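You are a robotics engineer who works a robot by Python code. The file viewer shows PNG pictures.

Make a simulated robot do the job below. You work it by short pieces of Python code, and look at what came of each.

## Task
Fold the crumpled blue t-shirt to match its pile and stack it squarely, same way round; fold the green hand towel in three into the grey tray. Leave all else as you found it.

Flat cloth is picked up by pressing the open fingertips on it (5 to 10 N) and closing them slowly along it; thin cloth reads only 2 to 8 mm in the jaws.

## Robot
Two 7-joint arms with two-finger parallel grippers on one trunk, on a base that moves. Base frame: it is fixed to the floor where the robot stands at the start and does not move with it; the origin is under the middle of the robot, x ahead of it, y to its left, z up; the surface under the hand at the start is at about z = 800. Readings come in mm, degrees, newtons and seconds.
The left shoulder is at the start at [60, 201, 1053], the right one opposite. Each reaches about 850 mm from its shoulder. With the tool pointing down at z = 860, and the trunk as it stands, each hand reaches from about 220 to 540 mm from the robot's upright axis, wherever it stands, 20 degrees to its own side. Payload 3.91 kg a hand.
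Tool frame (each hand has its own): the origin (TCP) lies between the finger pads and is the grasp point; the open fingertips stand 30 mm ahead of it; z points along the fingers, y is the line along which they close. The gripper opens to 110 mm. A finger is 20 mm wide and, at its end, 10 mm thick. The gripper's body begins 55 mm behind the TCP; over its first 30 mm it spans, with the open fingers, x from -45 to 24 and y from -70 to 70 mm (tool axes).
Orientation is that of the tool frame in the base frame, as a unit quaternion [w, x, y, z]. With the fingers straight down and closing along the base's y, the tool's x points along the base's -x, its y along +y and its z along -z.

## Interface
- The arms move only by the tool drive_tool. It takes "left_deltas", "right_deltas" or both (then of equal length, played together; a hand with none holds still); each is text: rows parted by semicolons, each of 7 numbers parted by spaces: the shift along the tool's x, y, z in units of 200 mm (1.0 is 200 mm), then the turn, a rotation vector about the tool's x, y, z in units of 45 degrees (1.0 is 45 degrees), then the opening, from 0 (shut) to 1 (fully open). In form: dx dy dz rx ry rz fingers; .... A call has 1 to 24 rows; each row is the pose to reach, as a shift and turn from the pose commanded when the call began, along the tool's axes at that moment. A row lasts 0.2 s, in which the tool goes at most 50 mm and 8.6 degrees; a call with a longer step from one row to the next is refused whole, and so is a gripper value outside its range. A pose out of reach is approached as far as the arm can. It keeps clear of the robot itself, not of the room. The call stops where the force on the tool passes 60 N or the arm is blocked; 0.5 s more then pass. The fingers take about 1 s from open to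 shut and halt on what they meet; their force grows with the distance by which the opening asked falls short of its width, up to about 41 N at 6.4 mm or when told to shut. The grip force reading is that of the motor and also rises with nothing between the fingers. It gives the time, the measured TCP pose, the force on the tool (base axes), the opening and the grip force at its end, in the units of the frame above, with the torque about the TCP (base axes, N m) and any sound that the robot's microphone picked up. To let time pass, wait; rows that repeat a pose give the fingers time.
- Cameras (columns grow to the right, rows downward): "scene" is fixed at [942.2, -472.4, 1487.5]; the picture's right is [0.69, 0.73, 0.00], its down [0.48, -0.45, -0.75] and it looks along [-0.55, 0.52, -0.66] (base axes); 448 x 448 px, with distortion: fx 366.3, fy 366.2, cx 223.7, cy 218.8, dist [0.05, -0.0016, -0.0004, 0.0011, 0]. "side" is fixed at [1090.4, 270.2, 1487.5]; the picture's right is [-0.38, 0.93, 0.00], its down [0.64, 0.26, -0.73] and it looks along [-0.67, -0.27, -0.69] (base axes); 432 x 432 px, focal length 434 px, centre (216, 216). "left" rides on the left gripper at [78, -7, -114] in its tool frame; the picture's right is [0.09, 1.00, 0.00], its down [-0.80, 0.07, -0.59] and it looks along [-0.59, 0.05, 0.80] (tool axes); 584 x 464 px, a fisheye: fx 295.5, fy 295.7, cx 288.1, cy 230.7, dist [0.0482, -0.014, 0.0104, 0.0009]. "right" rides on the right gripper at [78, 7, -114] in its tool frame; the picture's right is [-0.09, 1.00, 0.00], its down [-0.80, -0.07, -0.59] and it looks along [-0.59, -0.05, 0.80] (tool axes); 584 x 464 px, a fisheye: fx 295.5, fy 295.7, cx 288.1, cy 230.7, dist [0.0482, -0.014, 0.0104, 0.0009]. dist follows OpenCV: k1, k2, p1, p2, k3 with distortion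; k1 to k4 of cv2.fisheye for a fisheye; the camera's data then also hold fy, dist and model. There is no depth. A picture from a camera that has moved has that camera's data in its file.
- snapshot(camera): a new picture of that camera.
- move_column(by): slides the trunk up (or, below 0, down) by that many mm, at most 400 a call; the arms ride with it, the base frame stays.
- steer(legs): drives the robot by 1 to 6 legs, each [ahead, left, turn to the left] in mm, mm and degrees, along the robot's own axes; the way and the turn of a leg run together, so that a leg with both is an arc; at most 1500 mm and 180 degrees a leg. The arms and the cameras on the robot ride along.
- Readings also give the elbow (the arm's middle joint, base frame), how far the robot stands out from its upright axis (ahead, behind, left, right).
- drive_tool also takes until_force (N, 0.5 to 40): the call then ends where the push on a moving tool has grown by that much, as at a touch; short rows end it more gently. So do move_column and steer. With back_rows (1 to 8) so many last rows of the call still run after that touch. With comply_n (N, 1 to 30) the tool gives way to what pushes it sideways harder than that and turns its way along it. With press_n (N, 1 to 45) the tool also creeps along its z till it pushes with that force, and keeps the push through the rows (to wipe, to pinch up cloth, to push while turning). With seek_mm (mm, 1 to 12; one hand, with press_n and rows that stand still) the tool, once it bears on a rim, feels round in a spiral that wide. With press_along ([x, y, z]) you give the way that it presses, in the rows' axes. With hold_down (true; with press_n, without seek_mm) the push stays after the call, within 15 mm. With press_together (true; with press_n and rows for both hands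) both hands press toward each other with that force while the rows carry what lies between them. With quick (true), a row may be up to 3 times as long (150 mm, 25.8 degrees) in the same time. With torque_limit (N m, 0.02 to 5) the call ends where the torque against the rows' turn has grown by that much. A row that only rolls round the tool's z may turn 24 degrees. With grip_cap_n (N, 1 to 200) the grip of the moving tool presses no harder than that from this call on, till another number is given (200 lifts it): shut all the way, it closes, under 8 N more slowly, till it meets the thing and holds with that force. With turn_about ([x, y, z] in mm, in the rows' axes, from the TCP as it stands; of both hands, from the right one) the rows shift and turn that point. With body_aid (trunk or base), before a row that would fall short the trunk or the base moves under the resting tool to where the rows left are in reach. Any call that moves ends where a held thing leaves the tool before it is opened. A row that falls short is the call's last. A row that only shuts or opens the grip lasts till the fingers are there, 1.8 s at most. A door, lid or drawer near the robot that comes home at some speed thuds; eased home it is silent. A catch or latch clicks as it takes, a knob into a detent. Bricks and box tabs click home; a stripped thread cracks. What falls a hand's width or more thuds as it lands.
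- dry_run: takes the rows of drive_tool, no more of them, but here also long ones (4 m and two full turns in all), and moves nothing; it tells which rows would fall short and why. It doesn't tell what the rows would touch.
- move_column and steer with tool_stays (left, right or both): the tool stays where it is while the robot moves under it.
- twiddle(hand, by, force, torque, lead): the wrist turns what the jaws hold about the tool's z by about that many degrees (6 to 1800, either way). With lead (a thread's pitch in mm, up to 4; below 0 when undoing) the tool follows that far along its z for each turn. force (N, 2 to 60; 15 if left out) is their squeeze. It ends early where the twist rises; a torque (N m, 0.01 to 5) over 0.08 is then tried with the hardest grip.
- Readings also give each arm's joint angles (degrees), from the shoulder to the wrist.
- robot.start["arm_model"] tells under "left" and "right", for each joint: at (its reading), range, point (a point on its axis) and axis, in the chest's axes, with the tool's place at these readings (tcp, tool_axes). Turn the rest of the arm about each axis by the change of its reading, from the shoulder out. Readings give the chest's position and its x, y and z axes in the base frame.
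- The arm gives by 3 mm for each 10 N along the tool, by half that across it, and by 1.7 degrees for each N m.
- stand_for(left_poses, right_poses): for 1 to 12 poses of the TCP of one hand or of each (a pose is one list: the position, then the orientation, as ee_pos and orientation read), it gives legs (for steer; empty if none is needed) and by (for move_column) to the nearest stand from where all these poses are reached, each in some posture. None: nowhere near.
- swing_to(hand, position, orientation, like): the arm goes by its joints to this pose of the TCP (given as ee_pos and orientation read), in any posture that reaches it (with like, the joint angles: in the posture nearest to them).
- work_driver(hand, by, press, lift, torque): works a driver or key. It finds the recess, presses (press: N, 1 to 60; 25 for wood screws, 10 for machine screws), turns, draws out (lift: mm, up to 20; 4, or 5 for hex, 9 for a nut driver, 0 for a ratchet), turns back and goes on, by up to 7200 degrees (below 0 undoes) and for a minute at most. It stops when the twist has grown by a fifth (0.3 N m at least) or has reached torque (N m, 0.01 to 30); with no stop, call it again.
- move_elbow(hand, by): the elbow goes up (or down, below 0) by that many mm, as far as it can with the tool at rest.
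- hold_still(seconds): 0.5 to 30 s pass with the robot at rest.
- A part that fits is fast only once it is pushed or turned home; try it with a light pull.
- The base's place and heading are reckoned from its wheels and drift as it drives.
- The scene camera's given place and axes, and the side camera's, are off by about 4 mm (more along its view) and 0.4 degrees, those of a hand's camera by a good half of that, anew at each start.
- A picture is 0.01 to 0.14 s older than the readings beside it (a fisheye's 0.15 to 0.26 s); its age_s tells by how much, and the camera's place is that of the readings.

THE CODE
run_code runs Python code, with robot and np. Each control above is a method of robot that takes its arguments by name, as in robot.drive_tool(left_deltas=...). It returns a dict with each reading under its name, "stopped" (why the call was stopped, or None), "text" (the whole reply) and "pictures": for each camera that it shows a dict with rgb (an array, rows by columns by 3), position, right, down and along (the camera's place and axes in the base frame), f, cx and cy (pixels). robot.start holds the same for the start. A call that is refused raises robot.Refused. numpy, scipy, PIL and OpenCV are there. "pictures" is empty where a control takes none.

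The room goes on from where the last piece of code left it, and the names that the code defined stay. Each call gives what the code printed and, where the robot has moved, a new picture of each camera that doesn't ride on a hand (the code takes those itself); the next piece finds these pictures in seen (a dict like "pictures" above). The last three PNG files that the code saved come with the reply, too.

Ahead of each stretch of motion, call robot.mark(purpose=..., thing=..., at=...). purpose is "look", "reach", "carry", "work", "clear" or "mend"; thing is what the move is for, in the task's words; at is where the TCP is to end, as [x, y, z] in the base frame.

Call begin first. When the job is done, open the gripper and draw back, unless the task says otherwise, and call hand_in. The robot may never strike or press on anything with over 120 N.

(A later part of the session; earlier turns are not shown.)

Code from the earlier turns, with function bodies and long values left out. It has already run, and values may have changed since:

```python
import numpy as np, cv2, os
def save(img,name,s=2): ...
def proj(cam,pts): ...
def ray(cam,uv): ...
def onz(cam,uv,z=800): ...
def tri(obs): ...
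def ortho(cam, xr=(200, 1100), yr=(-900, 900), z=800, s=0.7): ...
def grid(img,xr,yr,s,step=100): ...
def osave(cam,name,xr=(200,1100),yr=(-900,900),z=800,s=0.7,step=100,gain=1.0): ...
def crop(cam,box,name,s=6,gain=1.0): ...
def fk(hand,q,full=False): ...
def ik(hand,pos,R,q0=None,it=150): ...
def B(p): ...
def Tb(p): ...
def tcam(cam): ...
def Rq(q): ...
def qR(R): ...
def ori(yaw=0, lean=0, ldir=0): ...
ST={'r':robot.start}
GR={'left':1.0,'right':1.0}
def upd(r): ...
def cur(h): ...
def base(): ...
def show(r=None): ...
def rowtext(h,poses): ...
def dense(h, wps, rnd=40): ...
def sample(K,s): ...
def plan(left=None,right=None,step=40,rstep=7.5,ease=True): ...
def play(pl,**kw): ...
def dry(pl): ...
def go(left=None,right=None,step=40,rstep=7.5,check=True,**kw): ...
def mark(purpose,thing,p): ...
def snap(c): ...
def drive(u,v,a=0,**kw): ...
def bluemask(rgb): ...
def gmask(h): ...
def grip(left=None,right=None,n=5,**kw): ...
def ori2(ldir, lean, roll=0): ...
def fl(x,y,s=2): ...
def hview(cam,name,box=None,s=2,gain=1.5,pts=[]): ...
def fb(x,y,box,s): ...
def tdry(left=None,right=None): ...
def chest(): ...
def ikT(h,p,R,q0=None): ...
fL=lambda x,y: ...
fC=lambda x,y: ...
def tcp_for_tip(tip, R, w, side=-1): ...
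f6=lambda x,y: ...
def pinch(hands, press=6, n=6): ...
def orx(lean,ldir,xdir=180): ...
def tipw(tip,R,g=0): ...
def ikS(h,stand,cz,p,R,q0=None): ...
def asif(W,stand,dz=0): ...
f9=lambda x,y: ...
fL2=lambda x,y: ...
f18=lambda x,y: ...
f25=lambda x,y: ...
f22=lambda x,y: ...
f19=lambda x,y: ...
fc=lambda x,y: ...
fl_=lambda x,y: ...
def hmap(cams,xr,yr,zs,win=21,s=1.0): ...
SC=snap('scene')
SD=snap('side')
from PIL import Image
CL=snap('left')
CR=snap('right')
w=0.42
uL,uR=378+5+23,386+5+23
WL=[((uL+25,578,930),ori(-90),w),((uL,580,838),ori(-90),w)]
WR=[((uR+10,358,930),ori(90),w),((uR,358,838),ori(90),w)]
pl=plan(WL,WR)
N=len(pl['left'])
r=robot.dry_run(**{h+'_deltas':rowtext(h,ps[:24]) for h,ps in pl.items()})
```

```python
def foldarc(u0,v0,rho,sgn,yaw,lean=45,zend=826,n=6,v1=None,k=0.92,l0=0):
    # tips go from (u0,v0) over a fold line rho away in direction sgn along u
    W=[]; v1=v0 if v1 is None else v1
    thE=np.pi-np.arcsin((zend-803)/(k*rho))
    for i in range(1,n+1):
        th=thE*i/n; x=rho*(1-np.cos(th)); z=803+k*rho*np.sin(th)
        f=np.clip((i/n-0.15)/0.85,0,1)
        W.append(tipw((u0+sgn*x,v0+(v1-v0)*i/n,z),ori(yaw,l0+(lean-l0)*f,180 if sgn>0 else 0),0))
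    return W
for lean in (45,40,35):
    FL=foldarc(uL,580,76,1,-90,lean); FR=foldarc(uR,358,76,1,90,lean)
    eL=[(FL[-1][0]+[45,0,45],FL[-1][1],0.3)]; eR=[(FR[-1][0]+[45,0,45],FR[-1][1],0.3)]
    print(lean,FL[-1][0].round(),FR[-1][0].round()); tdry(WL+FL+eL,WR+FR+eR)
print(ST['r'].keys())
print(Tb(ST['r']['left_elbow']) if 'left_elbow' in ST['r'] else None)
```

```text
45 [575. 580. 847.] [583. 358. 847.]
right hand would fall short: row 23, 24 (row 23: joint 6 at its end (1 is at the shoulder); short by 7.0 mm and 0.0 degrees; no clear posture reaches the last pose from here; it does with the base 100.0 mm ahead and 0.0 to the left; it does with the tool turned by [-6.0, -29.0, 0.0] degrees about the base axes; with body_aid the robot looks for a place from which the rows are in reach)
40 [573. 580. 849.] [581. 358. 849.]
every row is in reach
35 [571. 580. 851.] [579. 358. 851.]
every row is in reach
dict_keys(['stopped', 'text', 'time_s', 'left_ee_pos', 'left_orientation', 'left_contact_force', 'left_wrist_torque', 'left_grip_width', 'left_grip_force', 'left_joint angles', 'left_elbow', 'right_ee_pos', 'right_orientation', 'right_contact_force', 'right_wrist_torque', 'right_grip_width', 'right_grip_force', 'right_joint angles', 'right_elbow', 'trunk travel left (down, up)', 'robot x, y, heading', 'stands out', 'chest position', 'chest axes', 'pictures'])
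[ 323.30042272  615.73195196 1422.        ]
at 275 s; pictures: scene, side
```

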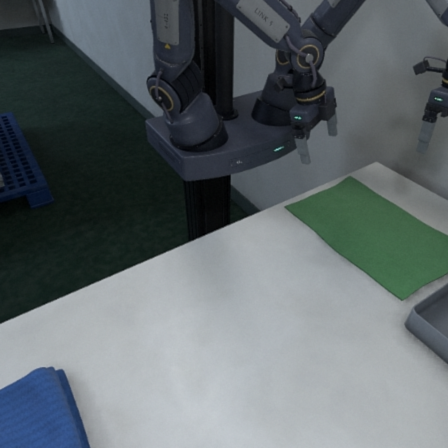

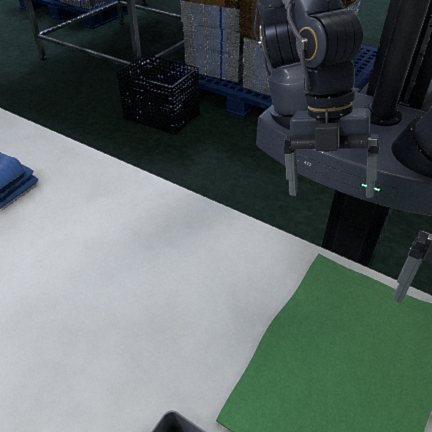

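```python
uL,uR=378+7+23,387+7+23
WL=[((uL+25,578,930),ori(-90),w),((uL,580,838),ori(-90),w)]
WR=[((uR+10,358,930),ori(90),w),((uR,358,838),ori(90),w)]
mark('reach','green hand towel',(uL,580,838))
go(WL,WR); show()
print(Tb(ST['r']['left_elbow']))
CL=snap('left'); CR=snap('right')
hview(CL,'/tmp/l.png',s=1.7,gain=1.3); hview(CR,'/tmp/r.png',s=1.7,gain=1.3)
```

```text
t 278.5 stopped None base [1.088e+02 3.136e+02 1.000e-01] chest z 1141.0
  left [408.  580.6 837.8] z [-0.  0. -1.] y [ 1. -0. -0.] w 46.8 gf 0.1 F [0.1 0.  0.1] q [9, 45, -14, 132, -106, 10, -3]
  right [416.6 358.2 837.9] z [ 0. -0. -1.] y [-1.  0. -0.] w 46.3 gf 0.0 F [-0.1 -0.4 -0.2] q [-28, 67, 12, 112, -67, 30, 10]
[ 402.70639263  631.75356061 1351.        ]
at 279 s; pictures: scene, side, l.png, r.png
```

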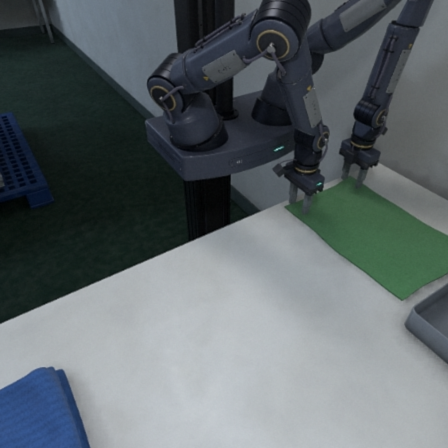

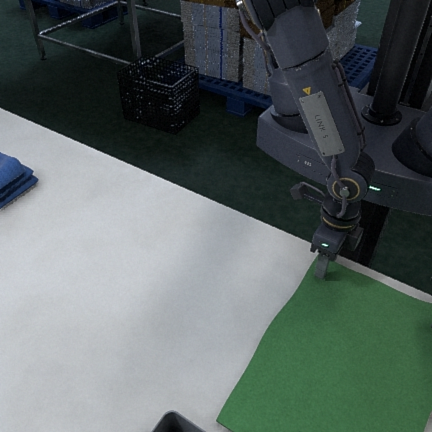

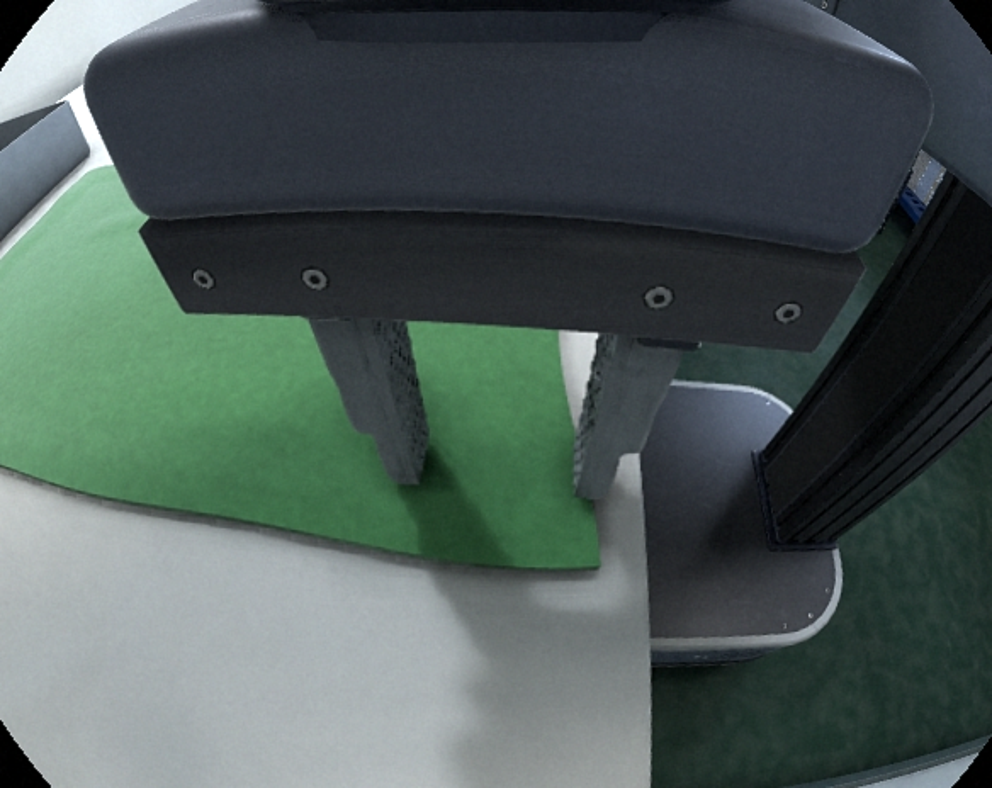

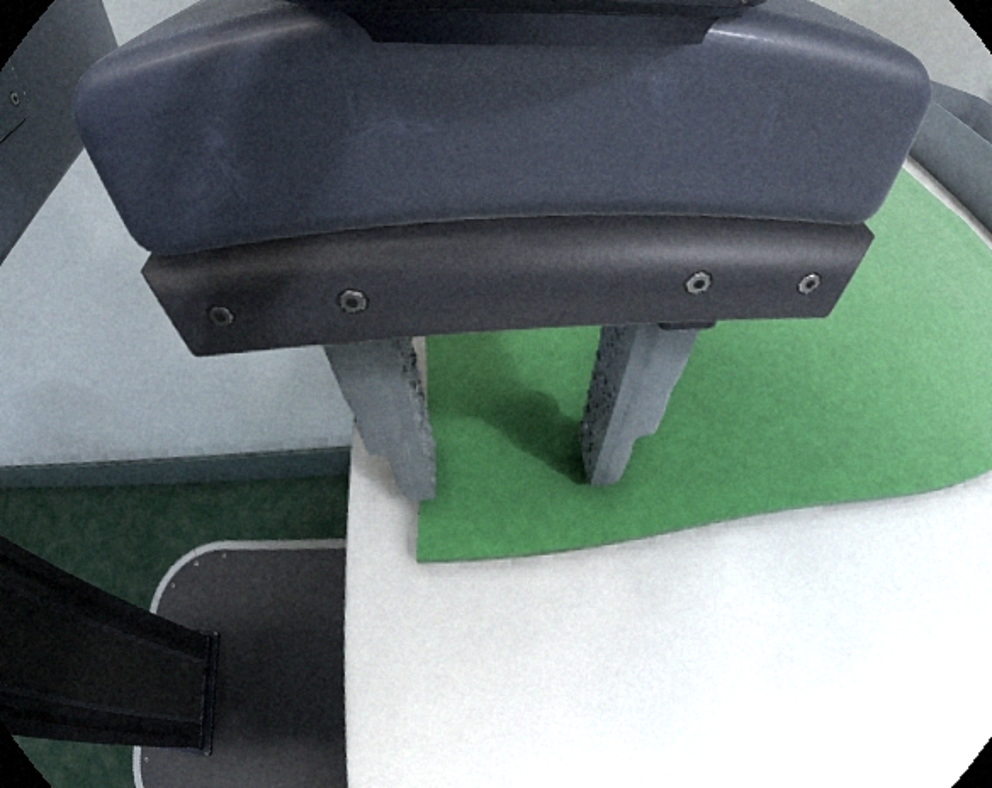

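```python
mark('work','green hand towel',(uL,580,832))
pinch(['left','right'],press=6,n=6); show()
CL=snap('left'); CR=snap('right')
hview(CL,'/tmp/l.png',s=1.7,gain=1.3); hview(CR,'/tmp/r.png',s=1.7,gain=1.3)
SC2=snap('scene'); SD2=snap('side')
osave(SC,'/tmp/a.png',xr=(330,850),yr=(280,700),z=803,s=1.2,step=50); osave(SC2,'/tmp/b.png',xr=(330,850),yr=(280,700),z=803,s=1.2,step=50)
a=Image.open('/tmp/a.png'); b=Image.open('/tmp/b.png'); c=Image.new('RGB',(a.width*2,a.height)); c.paste(a,(0,0)); c.paste(b,(a.width,0)); c.save('/tmp/o.png')
```

```text
pressed left [408.2 580.  833.7] [0.9, -0.9, 4.5]
pressed right [416.9 358.3 833.4] [-0.4, -1.2, 6.3]
t 288.2 stopped None base [1.088e+02 3.136e+02 1.000e-01] chest z 1141.0
  left [408.3 580.  833.5] z [ 0.01 -0.   -1.  ] y [1.   0.   0.01] w 6.9 gf 4.5 F [ 1.  -0.2  5.5] q [12, 46, -11, 131, -109, 11, 0]
  right [416.8 358.7 833.4] z [ 0.01 -0.   -1.  ] y [-1.   -0.   -0.01] w 3.9 gf 41.3 F [-1.1 -0.8  6.1] q [-28, 68, 11, 112, -68, 29, 11]
at 288 s; pictures: scene, side, a.png, b.png, o.png
```

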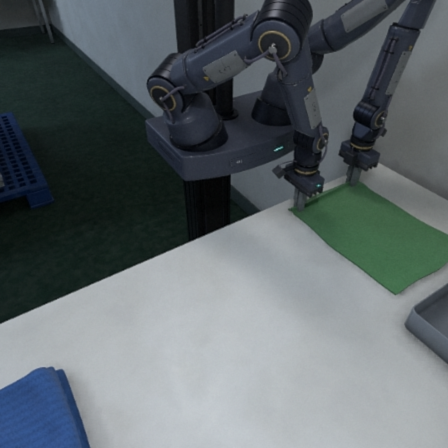

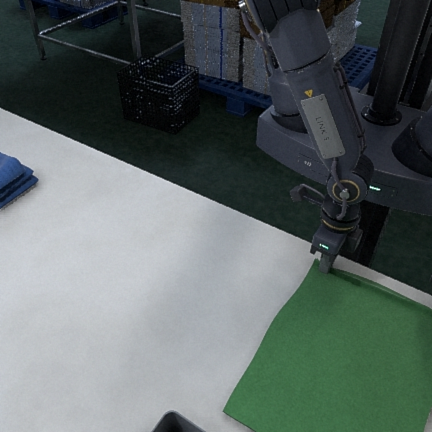

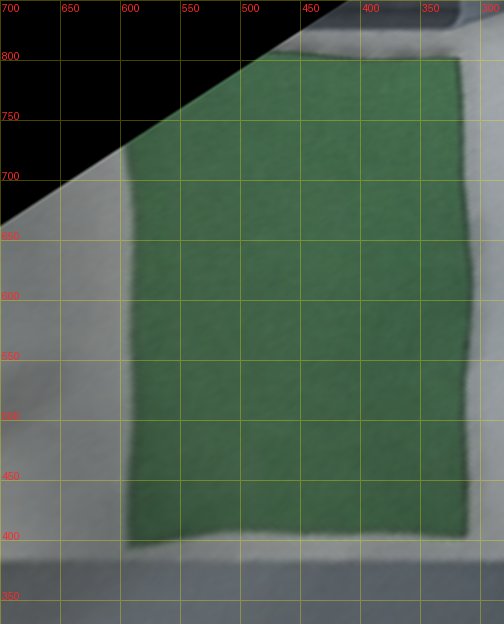

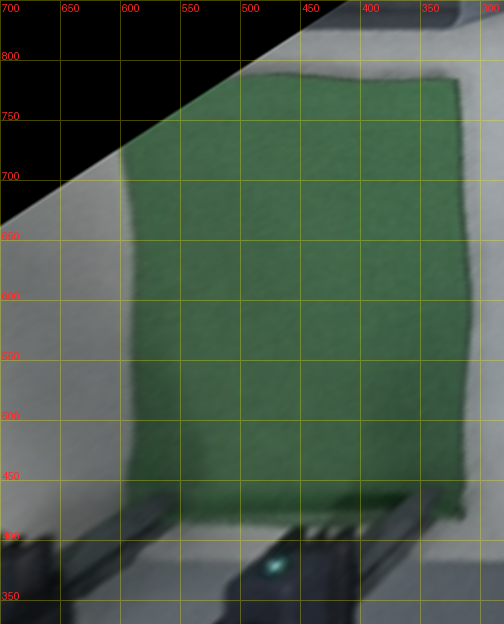

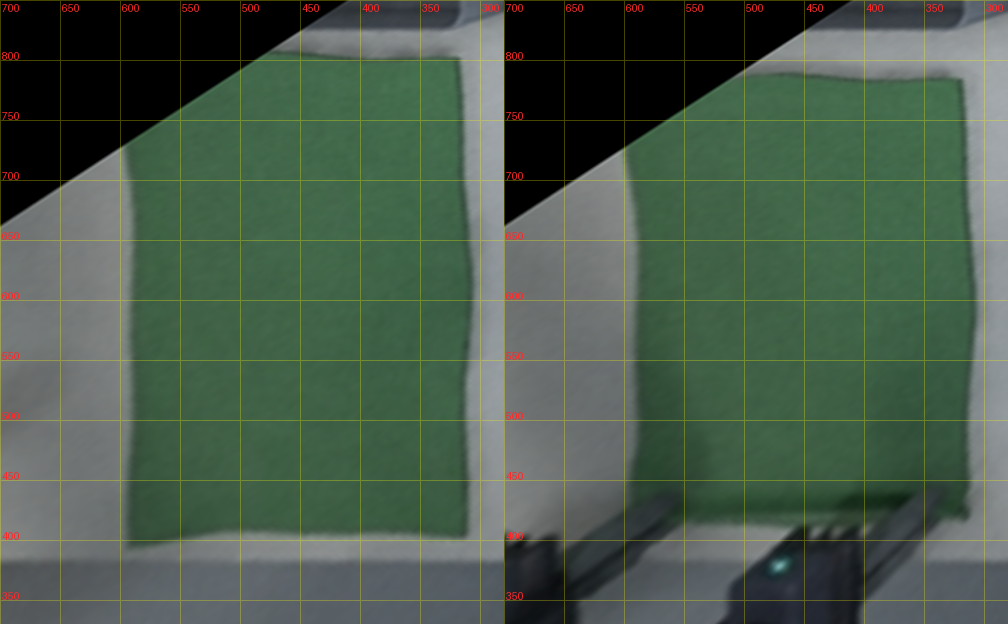

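```python
print(ST['r']['text'][:900]); print(GR)
hview(CL,'/tmp/l.png',box=(150,170,450,400),s=3,gain=1.4); hview(CR,'/tmp/r.png',box=(150,170,450,400),s=3,gain=1.3)
```

```text
time_s: 288.2
left_ee_pos: [508.9, 494.1, 833.5]
left_orientation: [0.003, 0.769, 0.639, 0.001]
left_contact_force: [0.9, -0.4, 5.5]
left_mean force: [0.63, -0.33, 5.99]
left_wrist_torque: [-0.03, -0.06, 0.0]
left_grip_width: 6.9
left_grip_force: 4.5
left_joint angles: [11.8, 46.0, -11.0, 131.3, -108.8, 11.4, -0.5]
left_elbow: [515.0, 556.0, 1345.0]
right_ee_pos: [476.2, 275.1, 833.4]
right_orientation: [0.001, -0.639, 0.769, -0.003]
right_contact_force: [-1.2, -0.6, 6.1]
right_mean force: [-0.31, -0.29, 5.98]
right_wrist_torque: [0.04, -0.05, -0.01]
right_grip_width: 3.9
right_grip_force: 41.3
right_joint angles: [-28.5, 67.9, 10.7, 111.9, -67.5, 29.2, 10.8]
right_elbow: [472.0, 123.0, 1312.0]
left joints allow a turn about the tool's z of: [230.0, -190.0]
right joints allow a turn about the tool's z of: [280.0, -190.0]
trunk travel left (down, up): [-585.0, 5.0]
robot x, y, heading: [1
{'left': np.float64(0.0), 'right': np.float64(0.0)}
at 288 s; pictures: l.png, r.png
```

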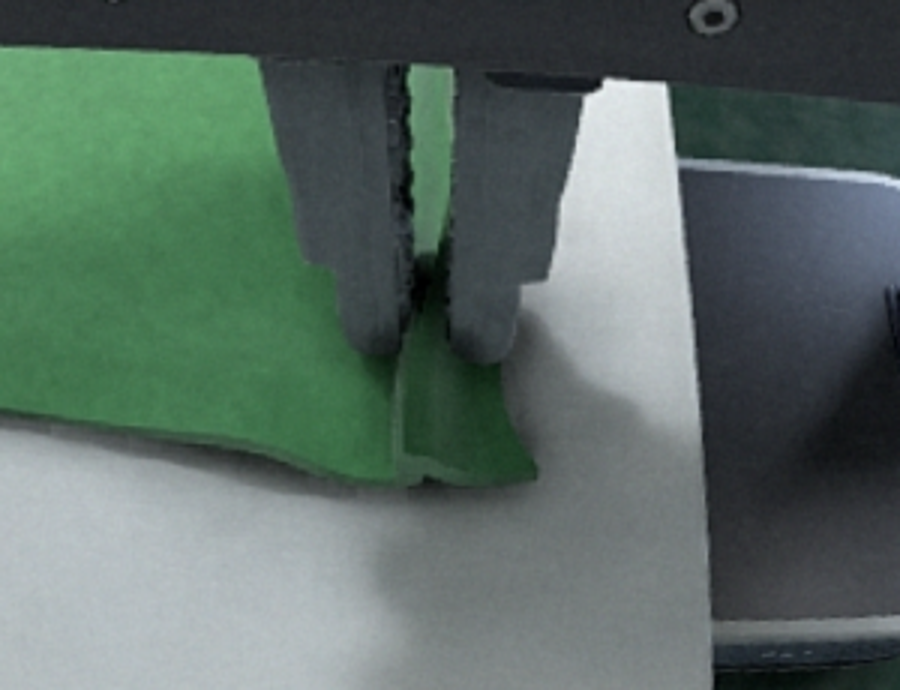

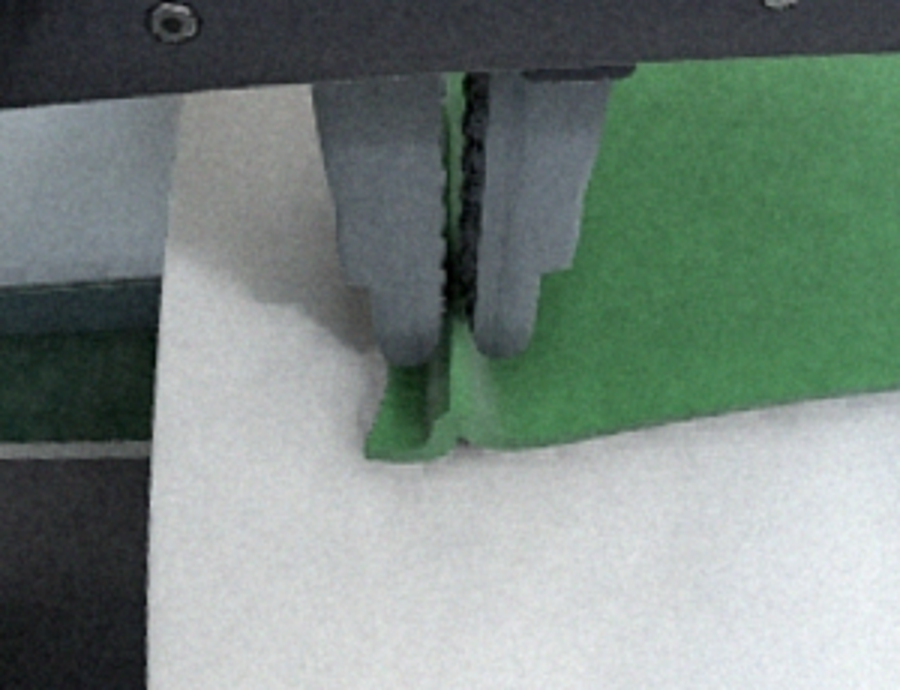

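```python
pl_,pr_=cur('left')[0],cur('right')[0]
FL=[(pl_+[0,0,1],ori(-90),0)]+foldarc(pl_[0]+1,580.5,77,1,-90,40,zend=824,n=8); FR=[(pr_+[0,0,1],ori(90),0)]+foldarc(pr_[0]+1,357.5,77,1,90,40,zend=824,n=8)
mark('work','green hand towel',FL[-1][0])
go(FL,FR,step=22,rstep=5); show()
CL=snap('left'); CR=snap('right')
hview(CL,'/tmp/l.png',s=1.7,gain=1.3); hview(CR,'/tmp/r.png',s=1.7,gain=1.3)
SC2=snap('scene'); Image.fromarray(SC2['rgb']).crop((260,130,448,320)).resize((940,950),Image.BICUBIC).save('/tmp/sc.png')
```

```text
t 291.1 stopped None base [1.088e+02 3.136e+02 1.000e-01] chest z 1140.7
  left [579.5 580.1 845.1] z [-0.64 -0.   -0.77] y [ 0.77  0.   -0.64] w 3.8 gf 40.7 F [ 0.4 -1.2  0.3] q [17, 73, 12, 60, -32, 90, -79]
  right [588.2 357.2 844.1] z [-0.65  0.   -0.76] y [-0.76  0.01  0.65] w 3.8 gf 41.1 F [-0.3  1.5  0. ] q [-9, 95, 29, 36, -31, 98, -54]
at 291 s; pictures: scene, side, l.png, r.png, sc.png
```

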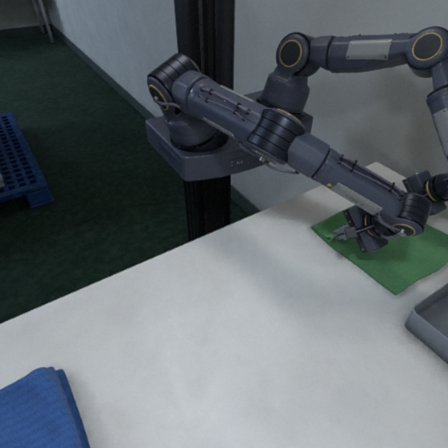

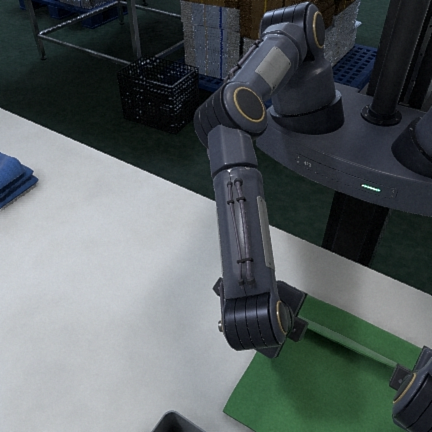

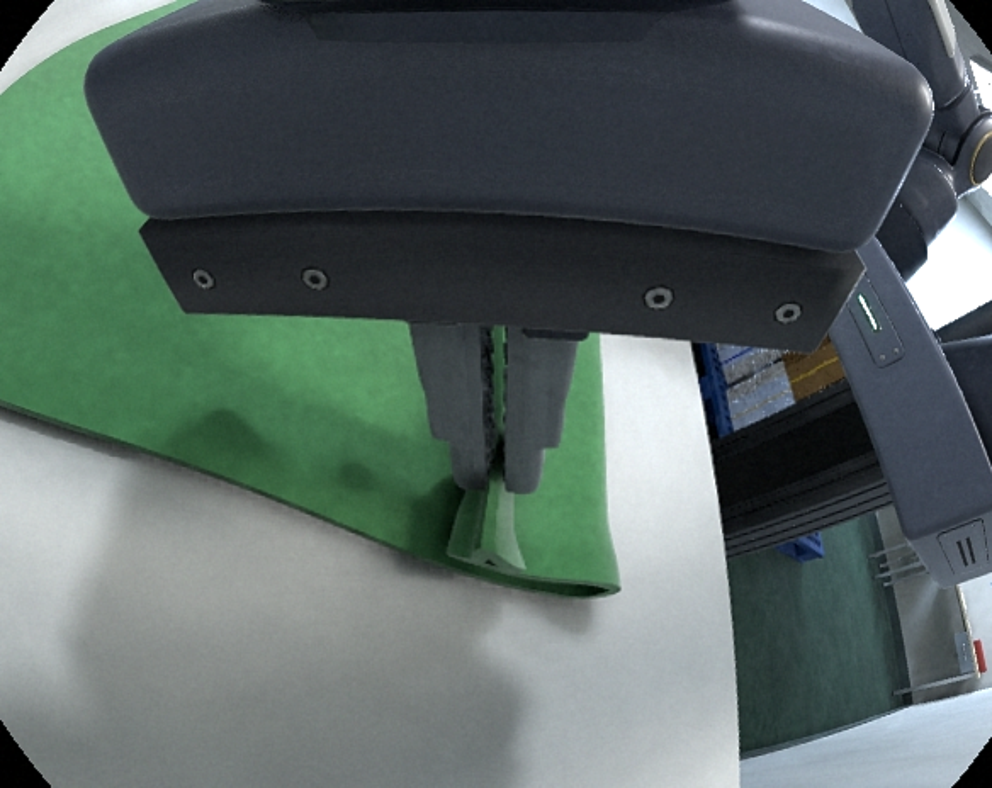

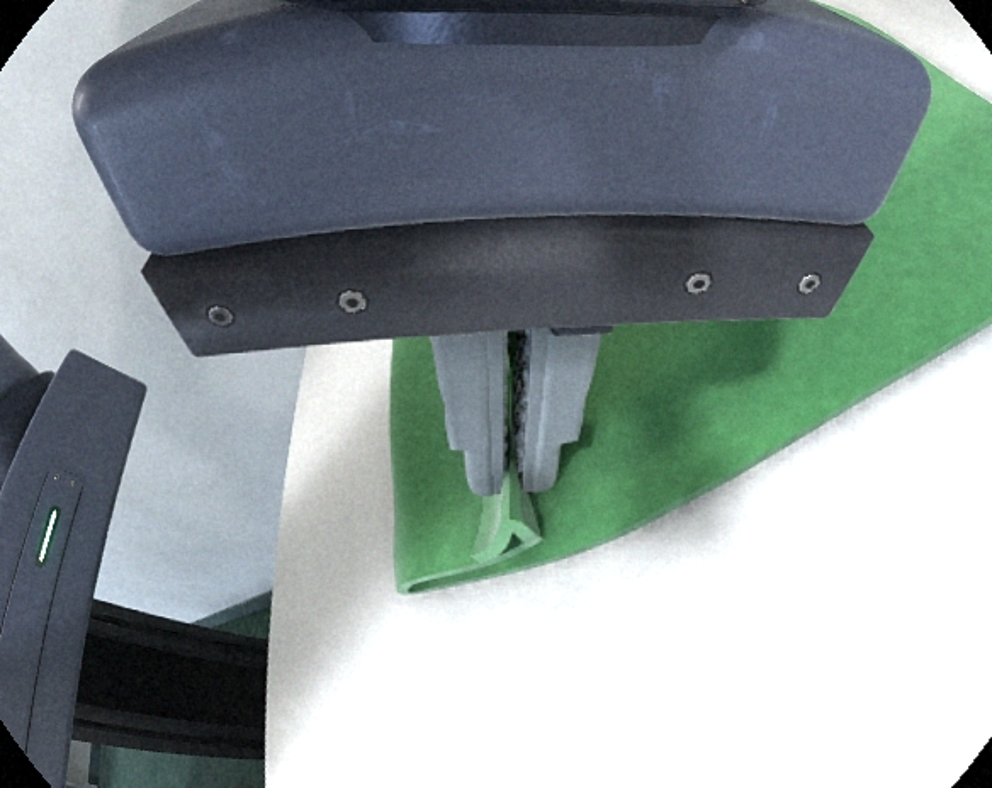

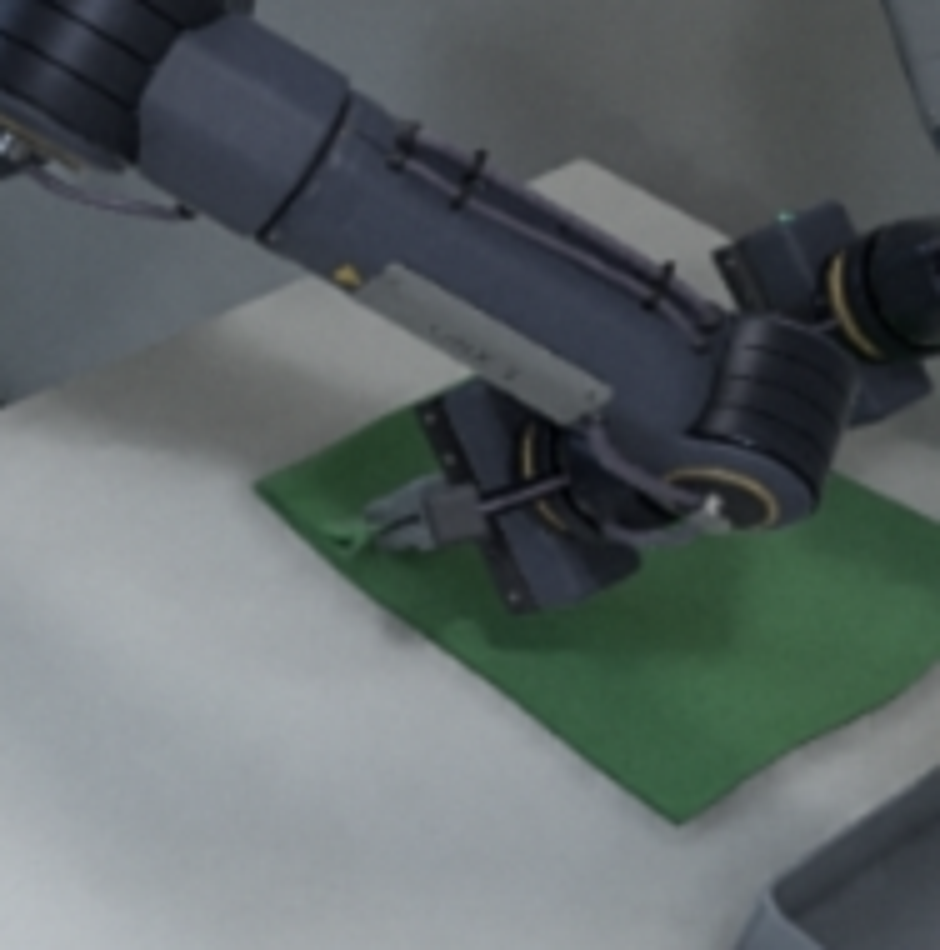

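```python
def hp(cam,x,y,z,s=1.7,o=(0,0)): return onz(cam,(583.5-(x/s+o[0]),463.5-(y/s+o[1])),z).round(1)
print('R apex',hp(CR,398,588,806),'R far side edge',hp(CR,800,440,803))
print('L apex',hp(CL,620,588,806))
osave(SC2,'/tmp/b.png',xr=(430,850),yr=(280,700),z=803,s=1.6,step=50,gain=1.3)
hview(CL,'/tmp/l.png',box=(200,230,420,400),s=4,gain=1.4); hview(CR,'/tmp/r.png',box=(190,230,410,400),s=4,gain=1.2)
```

```text
R apex [497.6 335.3 806. ] R far side edge [654.1 333.4 803. ]
L apex [480.3 600.7 806. ]
at 291 s; pictures: b.png, l.png, r.png
```

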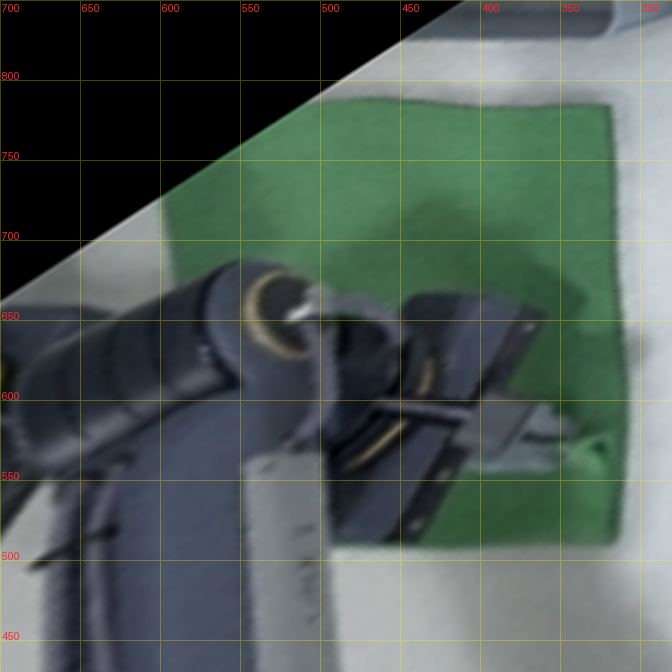

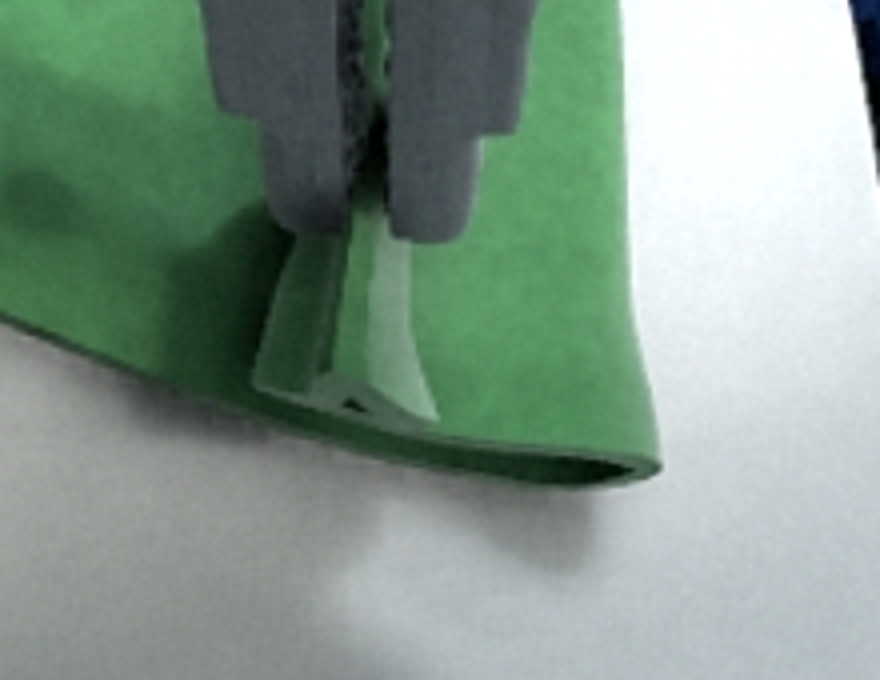

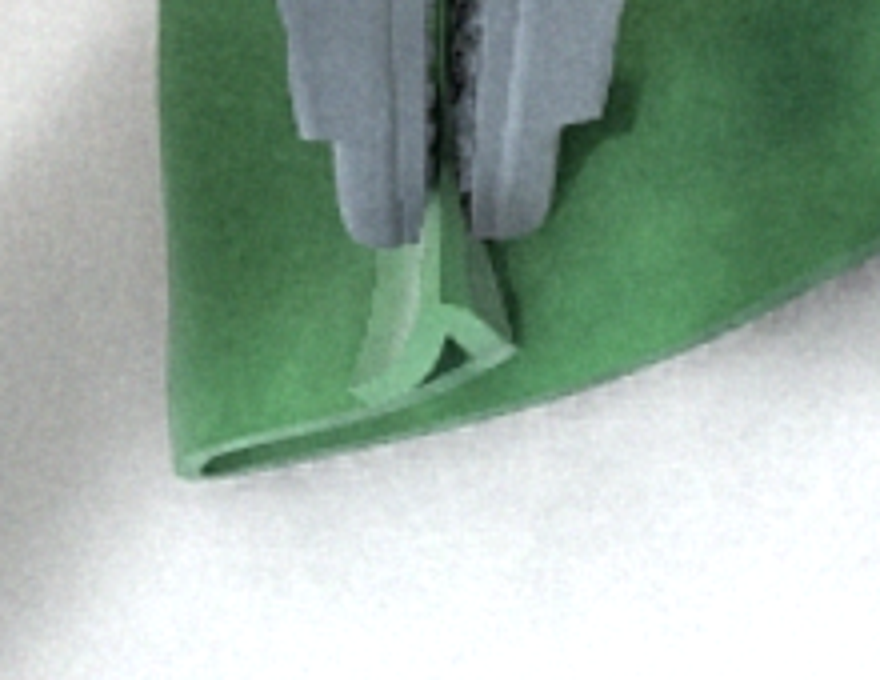

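```python
tl=cur('left')[0]+30*cur('left')[1][:,2]; tr=cur('right')[0]+30*cur('right')[1][:,2]; print(tl,tr)
def rel(t,d,yaw):
    return [tipw(t+[d,0,-1],ori(yaw,38,180),0),tipw(t+[d+4,0,1],ori(yaw,32,180),0.14),tipw(t+[d+14,0,2],ori(yaw,22,180),0.36)]
RL,RR=rel(tl,13,-90),rel(tr,6,90)
mark('clear','green hand towel',RL[-1][0])
go(RL,RR,step=12,rstep=4); show()
CL=snap('left'); CR=snap('right')
hview(CL,'/tmp/l.png',box=(120,170,460,420),s=3,gain=1.4); hview(CR,'/tmp/r.png',box=(130,170,470,420),s=3,gain=1.2)
```

```text
[560.17147864 580.0673465  822.13527541] [568.83558655 357.3084833  821.18960029]
t 293.0 stopped None base [1.088e+02 3.136e+02 1.000e-01] chest z 1140.7
  left [597.9 580.1 851.4] z [-0.38  0.   -0.92] y [ 0.92 -0.01 -0.38] w 39.9 gf 0.0 F [0.1 0.3 0.1] q [18, 63, 13, 74, -36, 69, -76]
  right [600.  356.4 850.8] z [-0.38  0.   -0.93] y [-0.93 -0.01  0.38] w 39.8 gf 0.0 F [-0.1 -0.4 -0.2] q [-8, 84, 26, 57, -38, 76, -47]
at 293 s; pictures: scene, side, l.png, r.png
```

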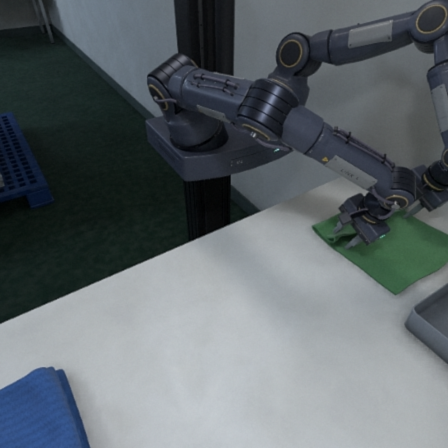

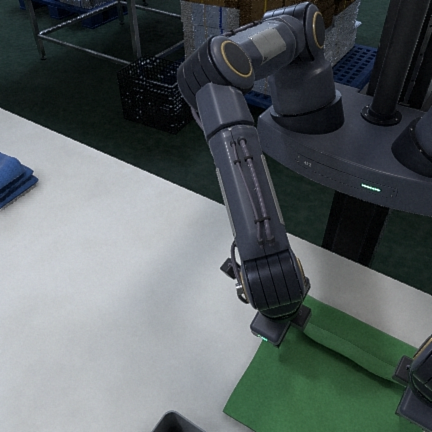

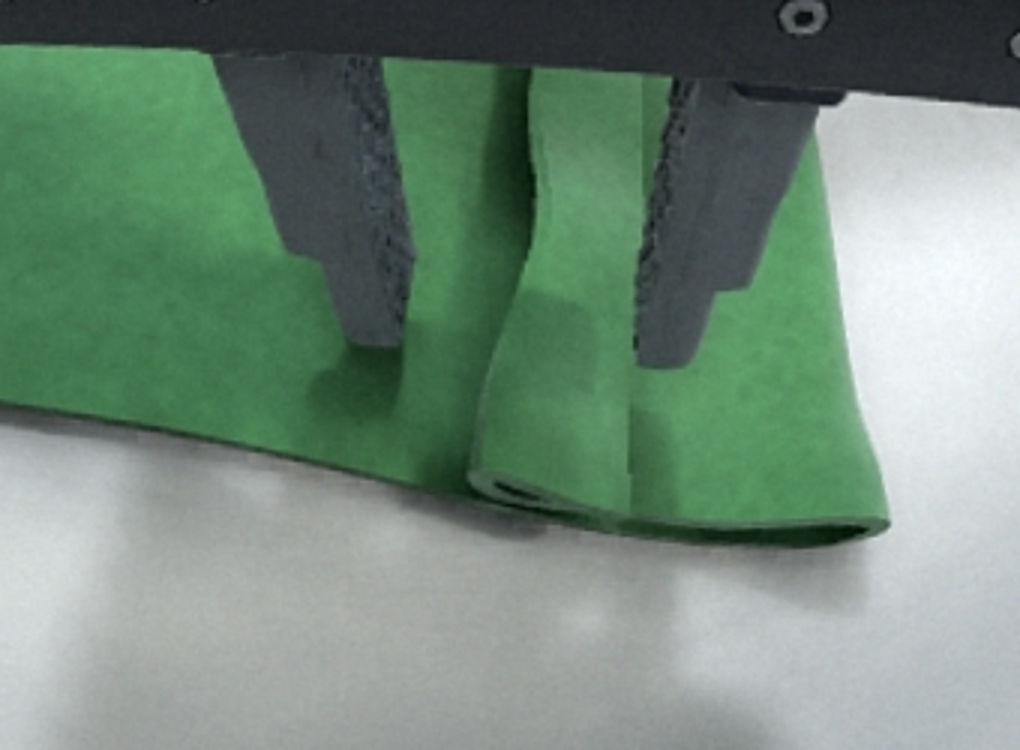

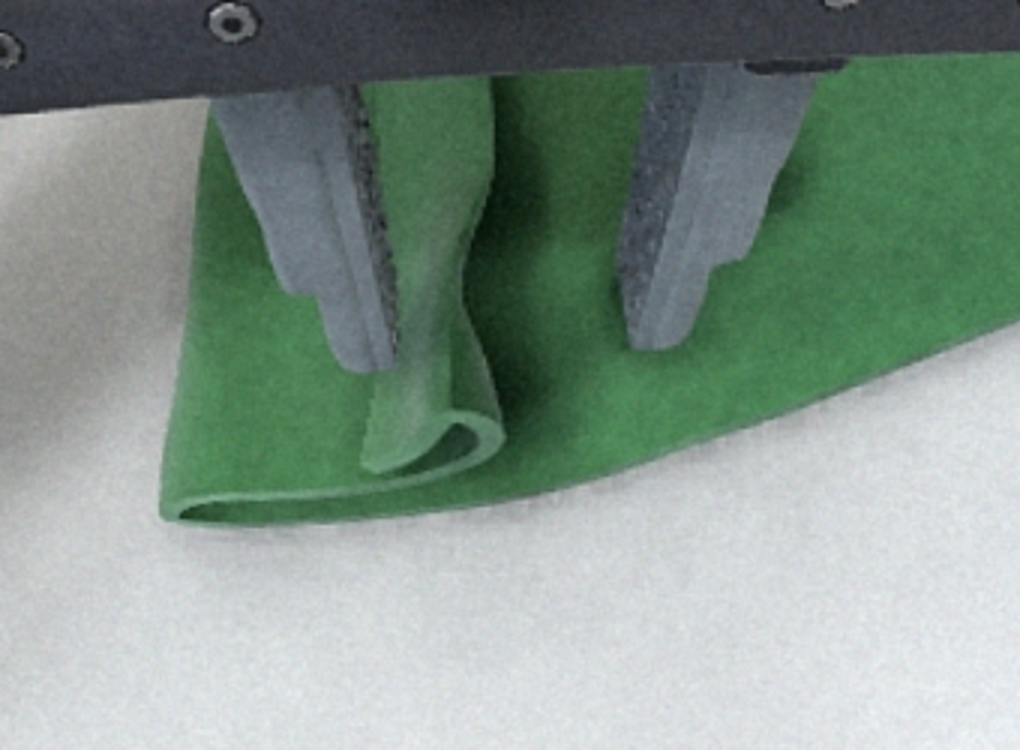

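```python
def ray(cam,x,y,s,o):
    uv=(583.5-(x/s+o[0]),463.5-(y/s+o[1])); a=np.array(cam['position'],float); b=onz(cam,uv,800); return a,(b-a)
def onv(cam,x,y,v,s,o):
    a,d=ray(cam,x,y,s,o); return (a+d*(v-a[1])/d[1]).round(1)
for nm,(x,y) in dict(tail=(630,515),apex=(470,480),fold=(888,525),bot=(740,548),bot2=(300,458),flapmid=(700,525)).items():
    print('L',nm,[hp(CL,x,y,z,3,(120,170)) for z in (801,808,814)])
for nm,(x,y) in dict(tail=(368,468),apex=(505,430),top=(460,412),fold=(163,512),bot=(300,528),bot2=(700,448),flapmid=(300,497)).items():
    print('R',nm,[hp(CR,x,y,z,3,(130,170)) for z in (801,808,814,822)])
SD2=snap('side'); Image.fromarray(np.clip(SD2['rgb']*1.4,0,255).astype(np.uint8)).crop((252,270,432,432)).resize((1080,972),Image.BICUBIC).save('/tmp/sd.png')
```

```text
Traceback (most recent call last):
  File "code91", line 6, in <module>
    print('L',nm,[hp(CL,x,y,z,3,(120,170)) for z in (801,808,814)])
                  ~~^^^^^^^^^^^^^^^^^^^^^^
  File "code89", line 1, in hp
    def hp(cam,x,y,z,s=1.7,o=(0,0)): return onz(cam,(583.5-(x/s+o[0]),463.5-(y/s+o[1])),z).round(1)
                                            ~~~^^^^^^^^^^^^^^^^^^^^^^^^^^^^^^^^^^^^^^^^^^^
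  File "code2", line 38, in onz
    d=ray(cam,uv); p=np.array(cam['position']); return p+d*(z-p[2])/d[2]
TypeError: ray() missing 3 required positional arguments: 'y', 's', and 'o'
at 293 s; pictures: none, as the robot has not moved
```

```python
import linecache
src=''.join(linecache.getlines('code2')); i=src.index('def ray'); j=src.index('\ndef ',i+5); print(src[i:j]); exec(src[i:j])
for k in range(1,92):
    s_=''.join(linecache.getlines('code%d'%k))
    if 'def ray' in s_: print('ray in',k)
for nm,(x,y) in dict(tail=(630,515),apex=(470,480),fold=(888,525),bot=(740,548),bot2=(300,458),flapmid=(700,525)).items():
    print('L',nm,[hp(CL,x,y,z,3,(120,170)).tolist() for z in (801,808,814)])
for nm,(x,y) in dict(tail=(368,468),apex=(505,430),top=(460,412),fold=(163,512),bot=(300,528),bot2=(700,448),flapmid=(300,497)).items():
    print('R',nm,[hp(CR,x,y,z,3,(130,170)).tolist() for z in (801,808,814,822)])
SD2=snap('side'); Image.fromarray(np.clip(SD2['rgb']*1.4,0,255).astype(np.uint8)).crop((252,270,432,432)).resize((1080,972),Image.BICUBIC).save('/tmp/sd.png')
```

```text
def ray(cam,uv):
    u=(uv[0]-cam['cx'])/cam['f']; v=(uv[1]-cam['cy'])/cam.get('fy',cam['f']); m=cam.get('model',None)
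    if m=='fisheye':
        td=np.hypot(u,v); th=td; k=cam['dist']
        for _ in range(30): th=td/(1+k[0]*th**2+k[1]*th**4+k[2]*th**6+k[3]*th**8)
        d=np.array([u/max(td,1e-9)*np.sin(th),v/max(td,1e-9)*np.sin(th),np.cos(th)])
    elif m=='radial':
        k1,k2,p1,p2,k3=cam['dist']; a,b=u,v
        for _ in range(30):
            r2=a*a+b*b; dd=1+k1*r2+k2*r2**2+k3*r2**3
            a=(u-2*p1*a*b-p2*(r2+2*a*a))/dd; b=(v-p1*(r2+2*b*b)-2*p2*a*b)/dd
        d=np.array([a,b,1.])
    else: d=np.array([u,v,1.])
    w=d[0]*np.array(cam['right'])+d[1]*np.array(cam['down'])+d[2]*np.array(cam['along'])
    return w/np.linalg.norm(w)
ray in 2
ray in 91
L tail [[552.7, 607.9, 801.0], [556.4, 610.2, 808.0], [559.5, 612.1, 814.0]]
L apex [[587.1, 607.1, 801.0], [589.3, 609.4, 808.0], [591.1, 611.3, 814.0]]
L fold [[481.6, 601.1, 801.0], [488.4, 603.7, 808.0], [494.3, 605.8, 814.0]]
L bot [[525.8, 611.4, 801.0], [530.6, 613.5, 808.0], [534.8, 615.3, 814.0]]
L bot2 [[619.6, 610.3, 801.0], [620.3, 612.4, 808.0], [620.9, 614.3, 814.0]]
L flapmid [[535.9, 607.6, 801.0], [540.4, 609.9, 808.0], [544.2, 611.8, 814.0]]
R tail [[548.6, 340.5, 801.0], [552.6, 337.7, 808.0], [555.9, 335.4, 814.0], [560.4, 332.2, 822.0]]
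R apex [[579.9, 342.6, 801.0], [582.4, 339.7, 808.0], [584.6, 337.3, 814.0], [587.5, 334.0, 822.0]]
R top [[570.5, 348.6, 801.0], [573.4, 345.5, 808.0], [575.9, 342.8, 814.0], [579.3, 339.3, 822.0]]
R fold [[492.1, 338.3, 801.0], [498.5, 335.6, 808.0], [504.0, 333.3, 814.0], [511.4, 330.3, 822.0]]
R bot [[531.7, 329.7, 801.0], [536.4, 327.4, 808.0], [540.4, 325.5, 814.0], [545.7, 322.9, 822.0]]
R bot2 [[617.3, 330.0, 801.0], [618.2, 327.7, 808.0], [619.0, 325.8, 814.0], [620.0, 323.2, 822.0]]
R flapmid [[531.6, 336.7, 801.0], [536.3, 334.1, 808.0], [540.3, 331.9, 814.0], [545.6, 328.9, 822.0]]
at 293 s; pictures: sd.png
```

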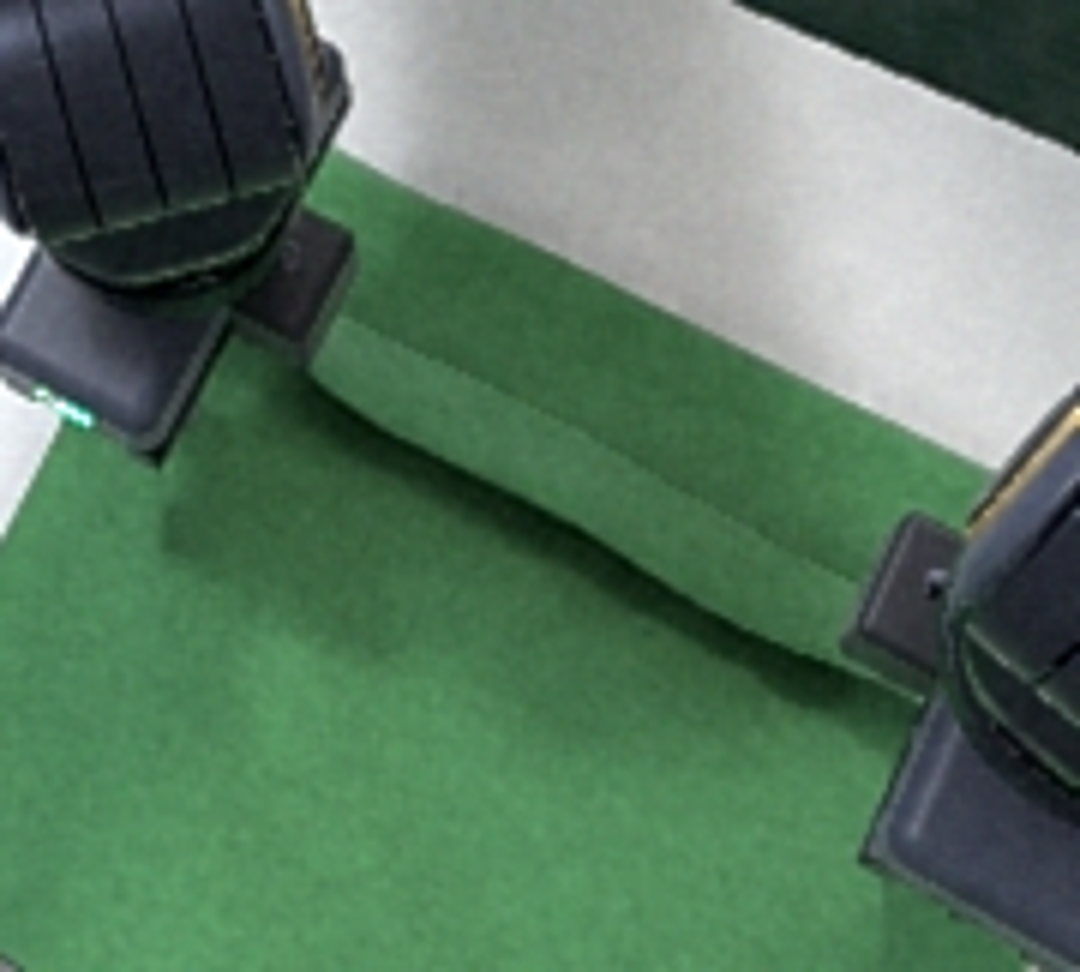

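```python
def sweep(v,yaw,side,u0=548,u1=632):
    g=0.55; W=[]
    for u,z,l,ld in [(u0+4,826,12,180),(u0,815,2,180),(u0+2,808,4,0),(u0+45,808,4,0),(u1-10,809,4,0),(u1+4,822,4,0),(u1+10,850,4,0)]:
        R=ori(yaw,l,ld); W.append((tcp_for_tip((u,v,z),R,g*110,side),R,g))
    return W
SL,SR=sweep(572,-90,-1),sweep(364,90,1)
print([x[0].round() for x in SL],[x[0].round() for x in SR])
mark('work','green hand towel',SL[-1][0])
go(SL,SR,step=12,rstep=5); show()
CL=snap('left'); CR=snap('right')
hview(CL,'/tmp/l.png',s=1.7,gain=1.3); hview(CR,'/tmp/r.png',s=1.7,gain=1.2)
SD2=snap('side'); Image.fromarray(np.clip(SD2['rgb']*1.4,0,255).astype(np.uint8)).crop((212,250,432,432)).resize((1100,910),Image.BICUBIC).save('/tmp/sd.png')
```

```text
[array([588., 572., 849.]), array([579., 572., 844.]), array([578., 572., 840.]), array([621., 572., 840.]), array([650., 572., 841.]), array([664., 572., 854.]), array([670., 572., 882.])] [array([588., 364., 849.]), array([579., 364., 844.]), array([578., 364., 840.]), array([621., 364., 840.]), array([650., 364., 841.]), array([664., 364., 854.]), array([670., 364., 882.])]
t 296.8 stopped None base [1.088e+02 3.136e+02 1.000e-01] chest z 1141.0
  left [670.8 571.9 882.2] z [ 0.07  0.   -1.  ] y [1.   0.   0.07] w 60.9 gf 0.1 F [0.1 0.  0. ] q [16, 56, 12, 81, -44, 45, -68]
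  right [670.1 364.2 881.9] z [ 0.07 -0.   -1.  ] y [-1.    0.   -0.07] w 60.8 gf 0.0 F [ 0.1 -0.4 -0.4] q [-14, 75, 20, 64, -50, 57, -37]
at 297 s; pictures: scene, side, l.png, r.png, sd.png
```

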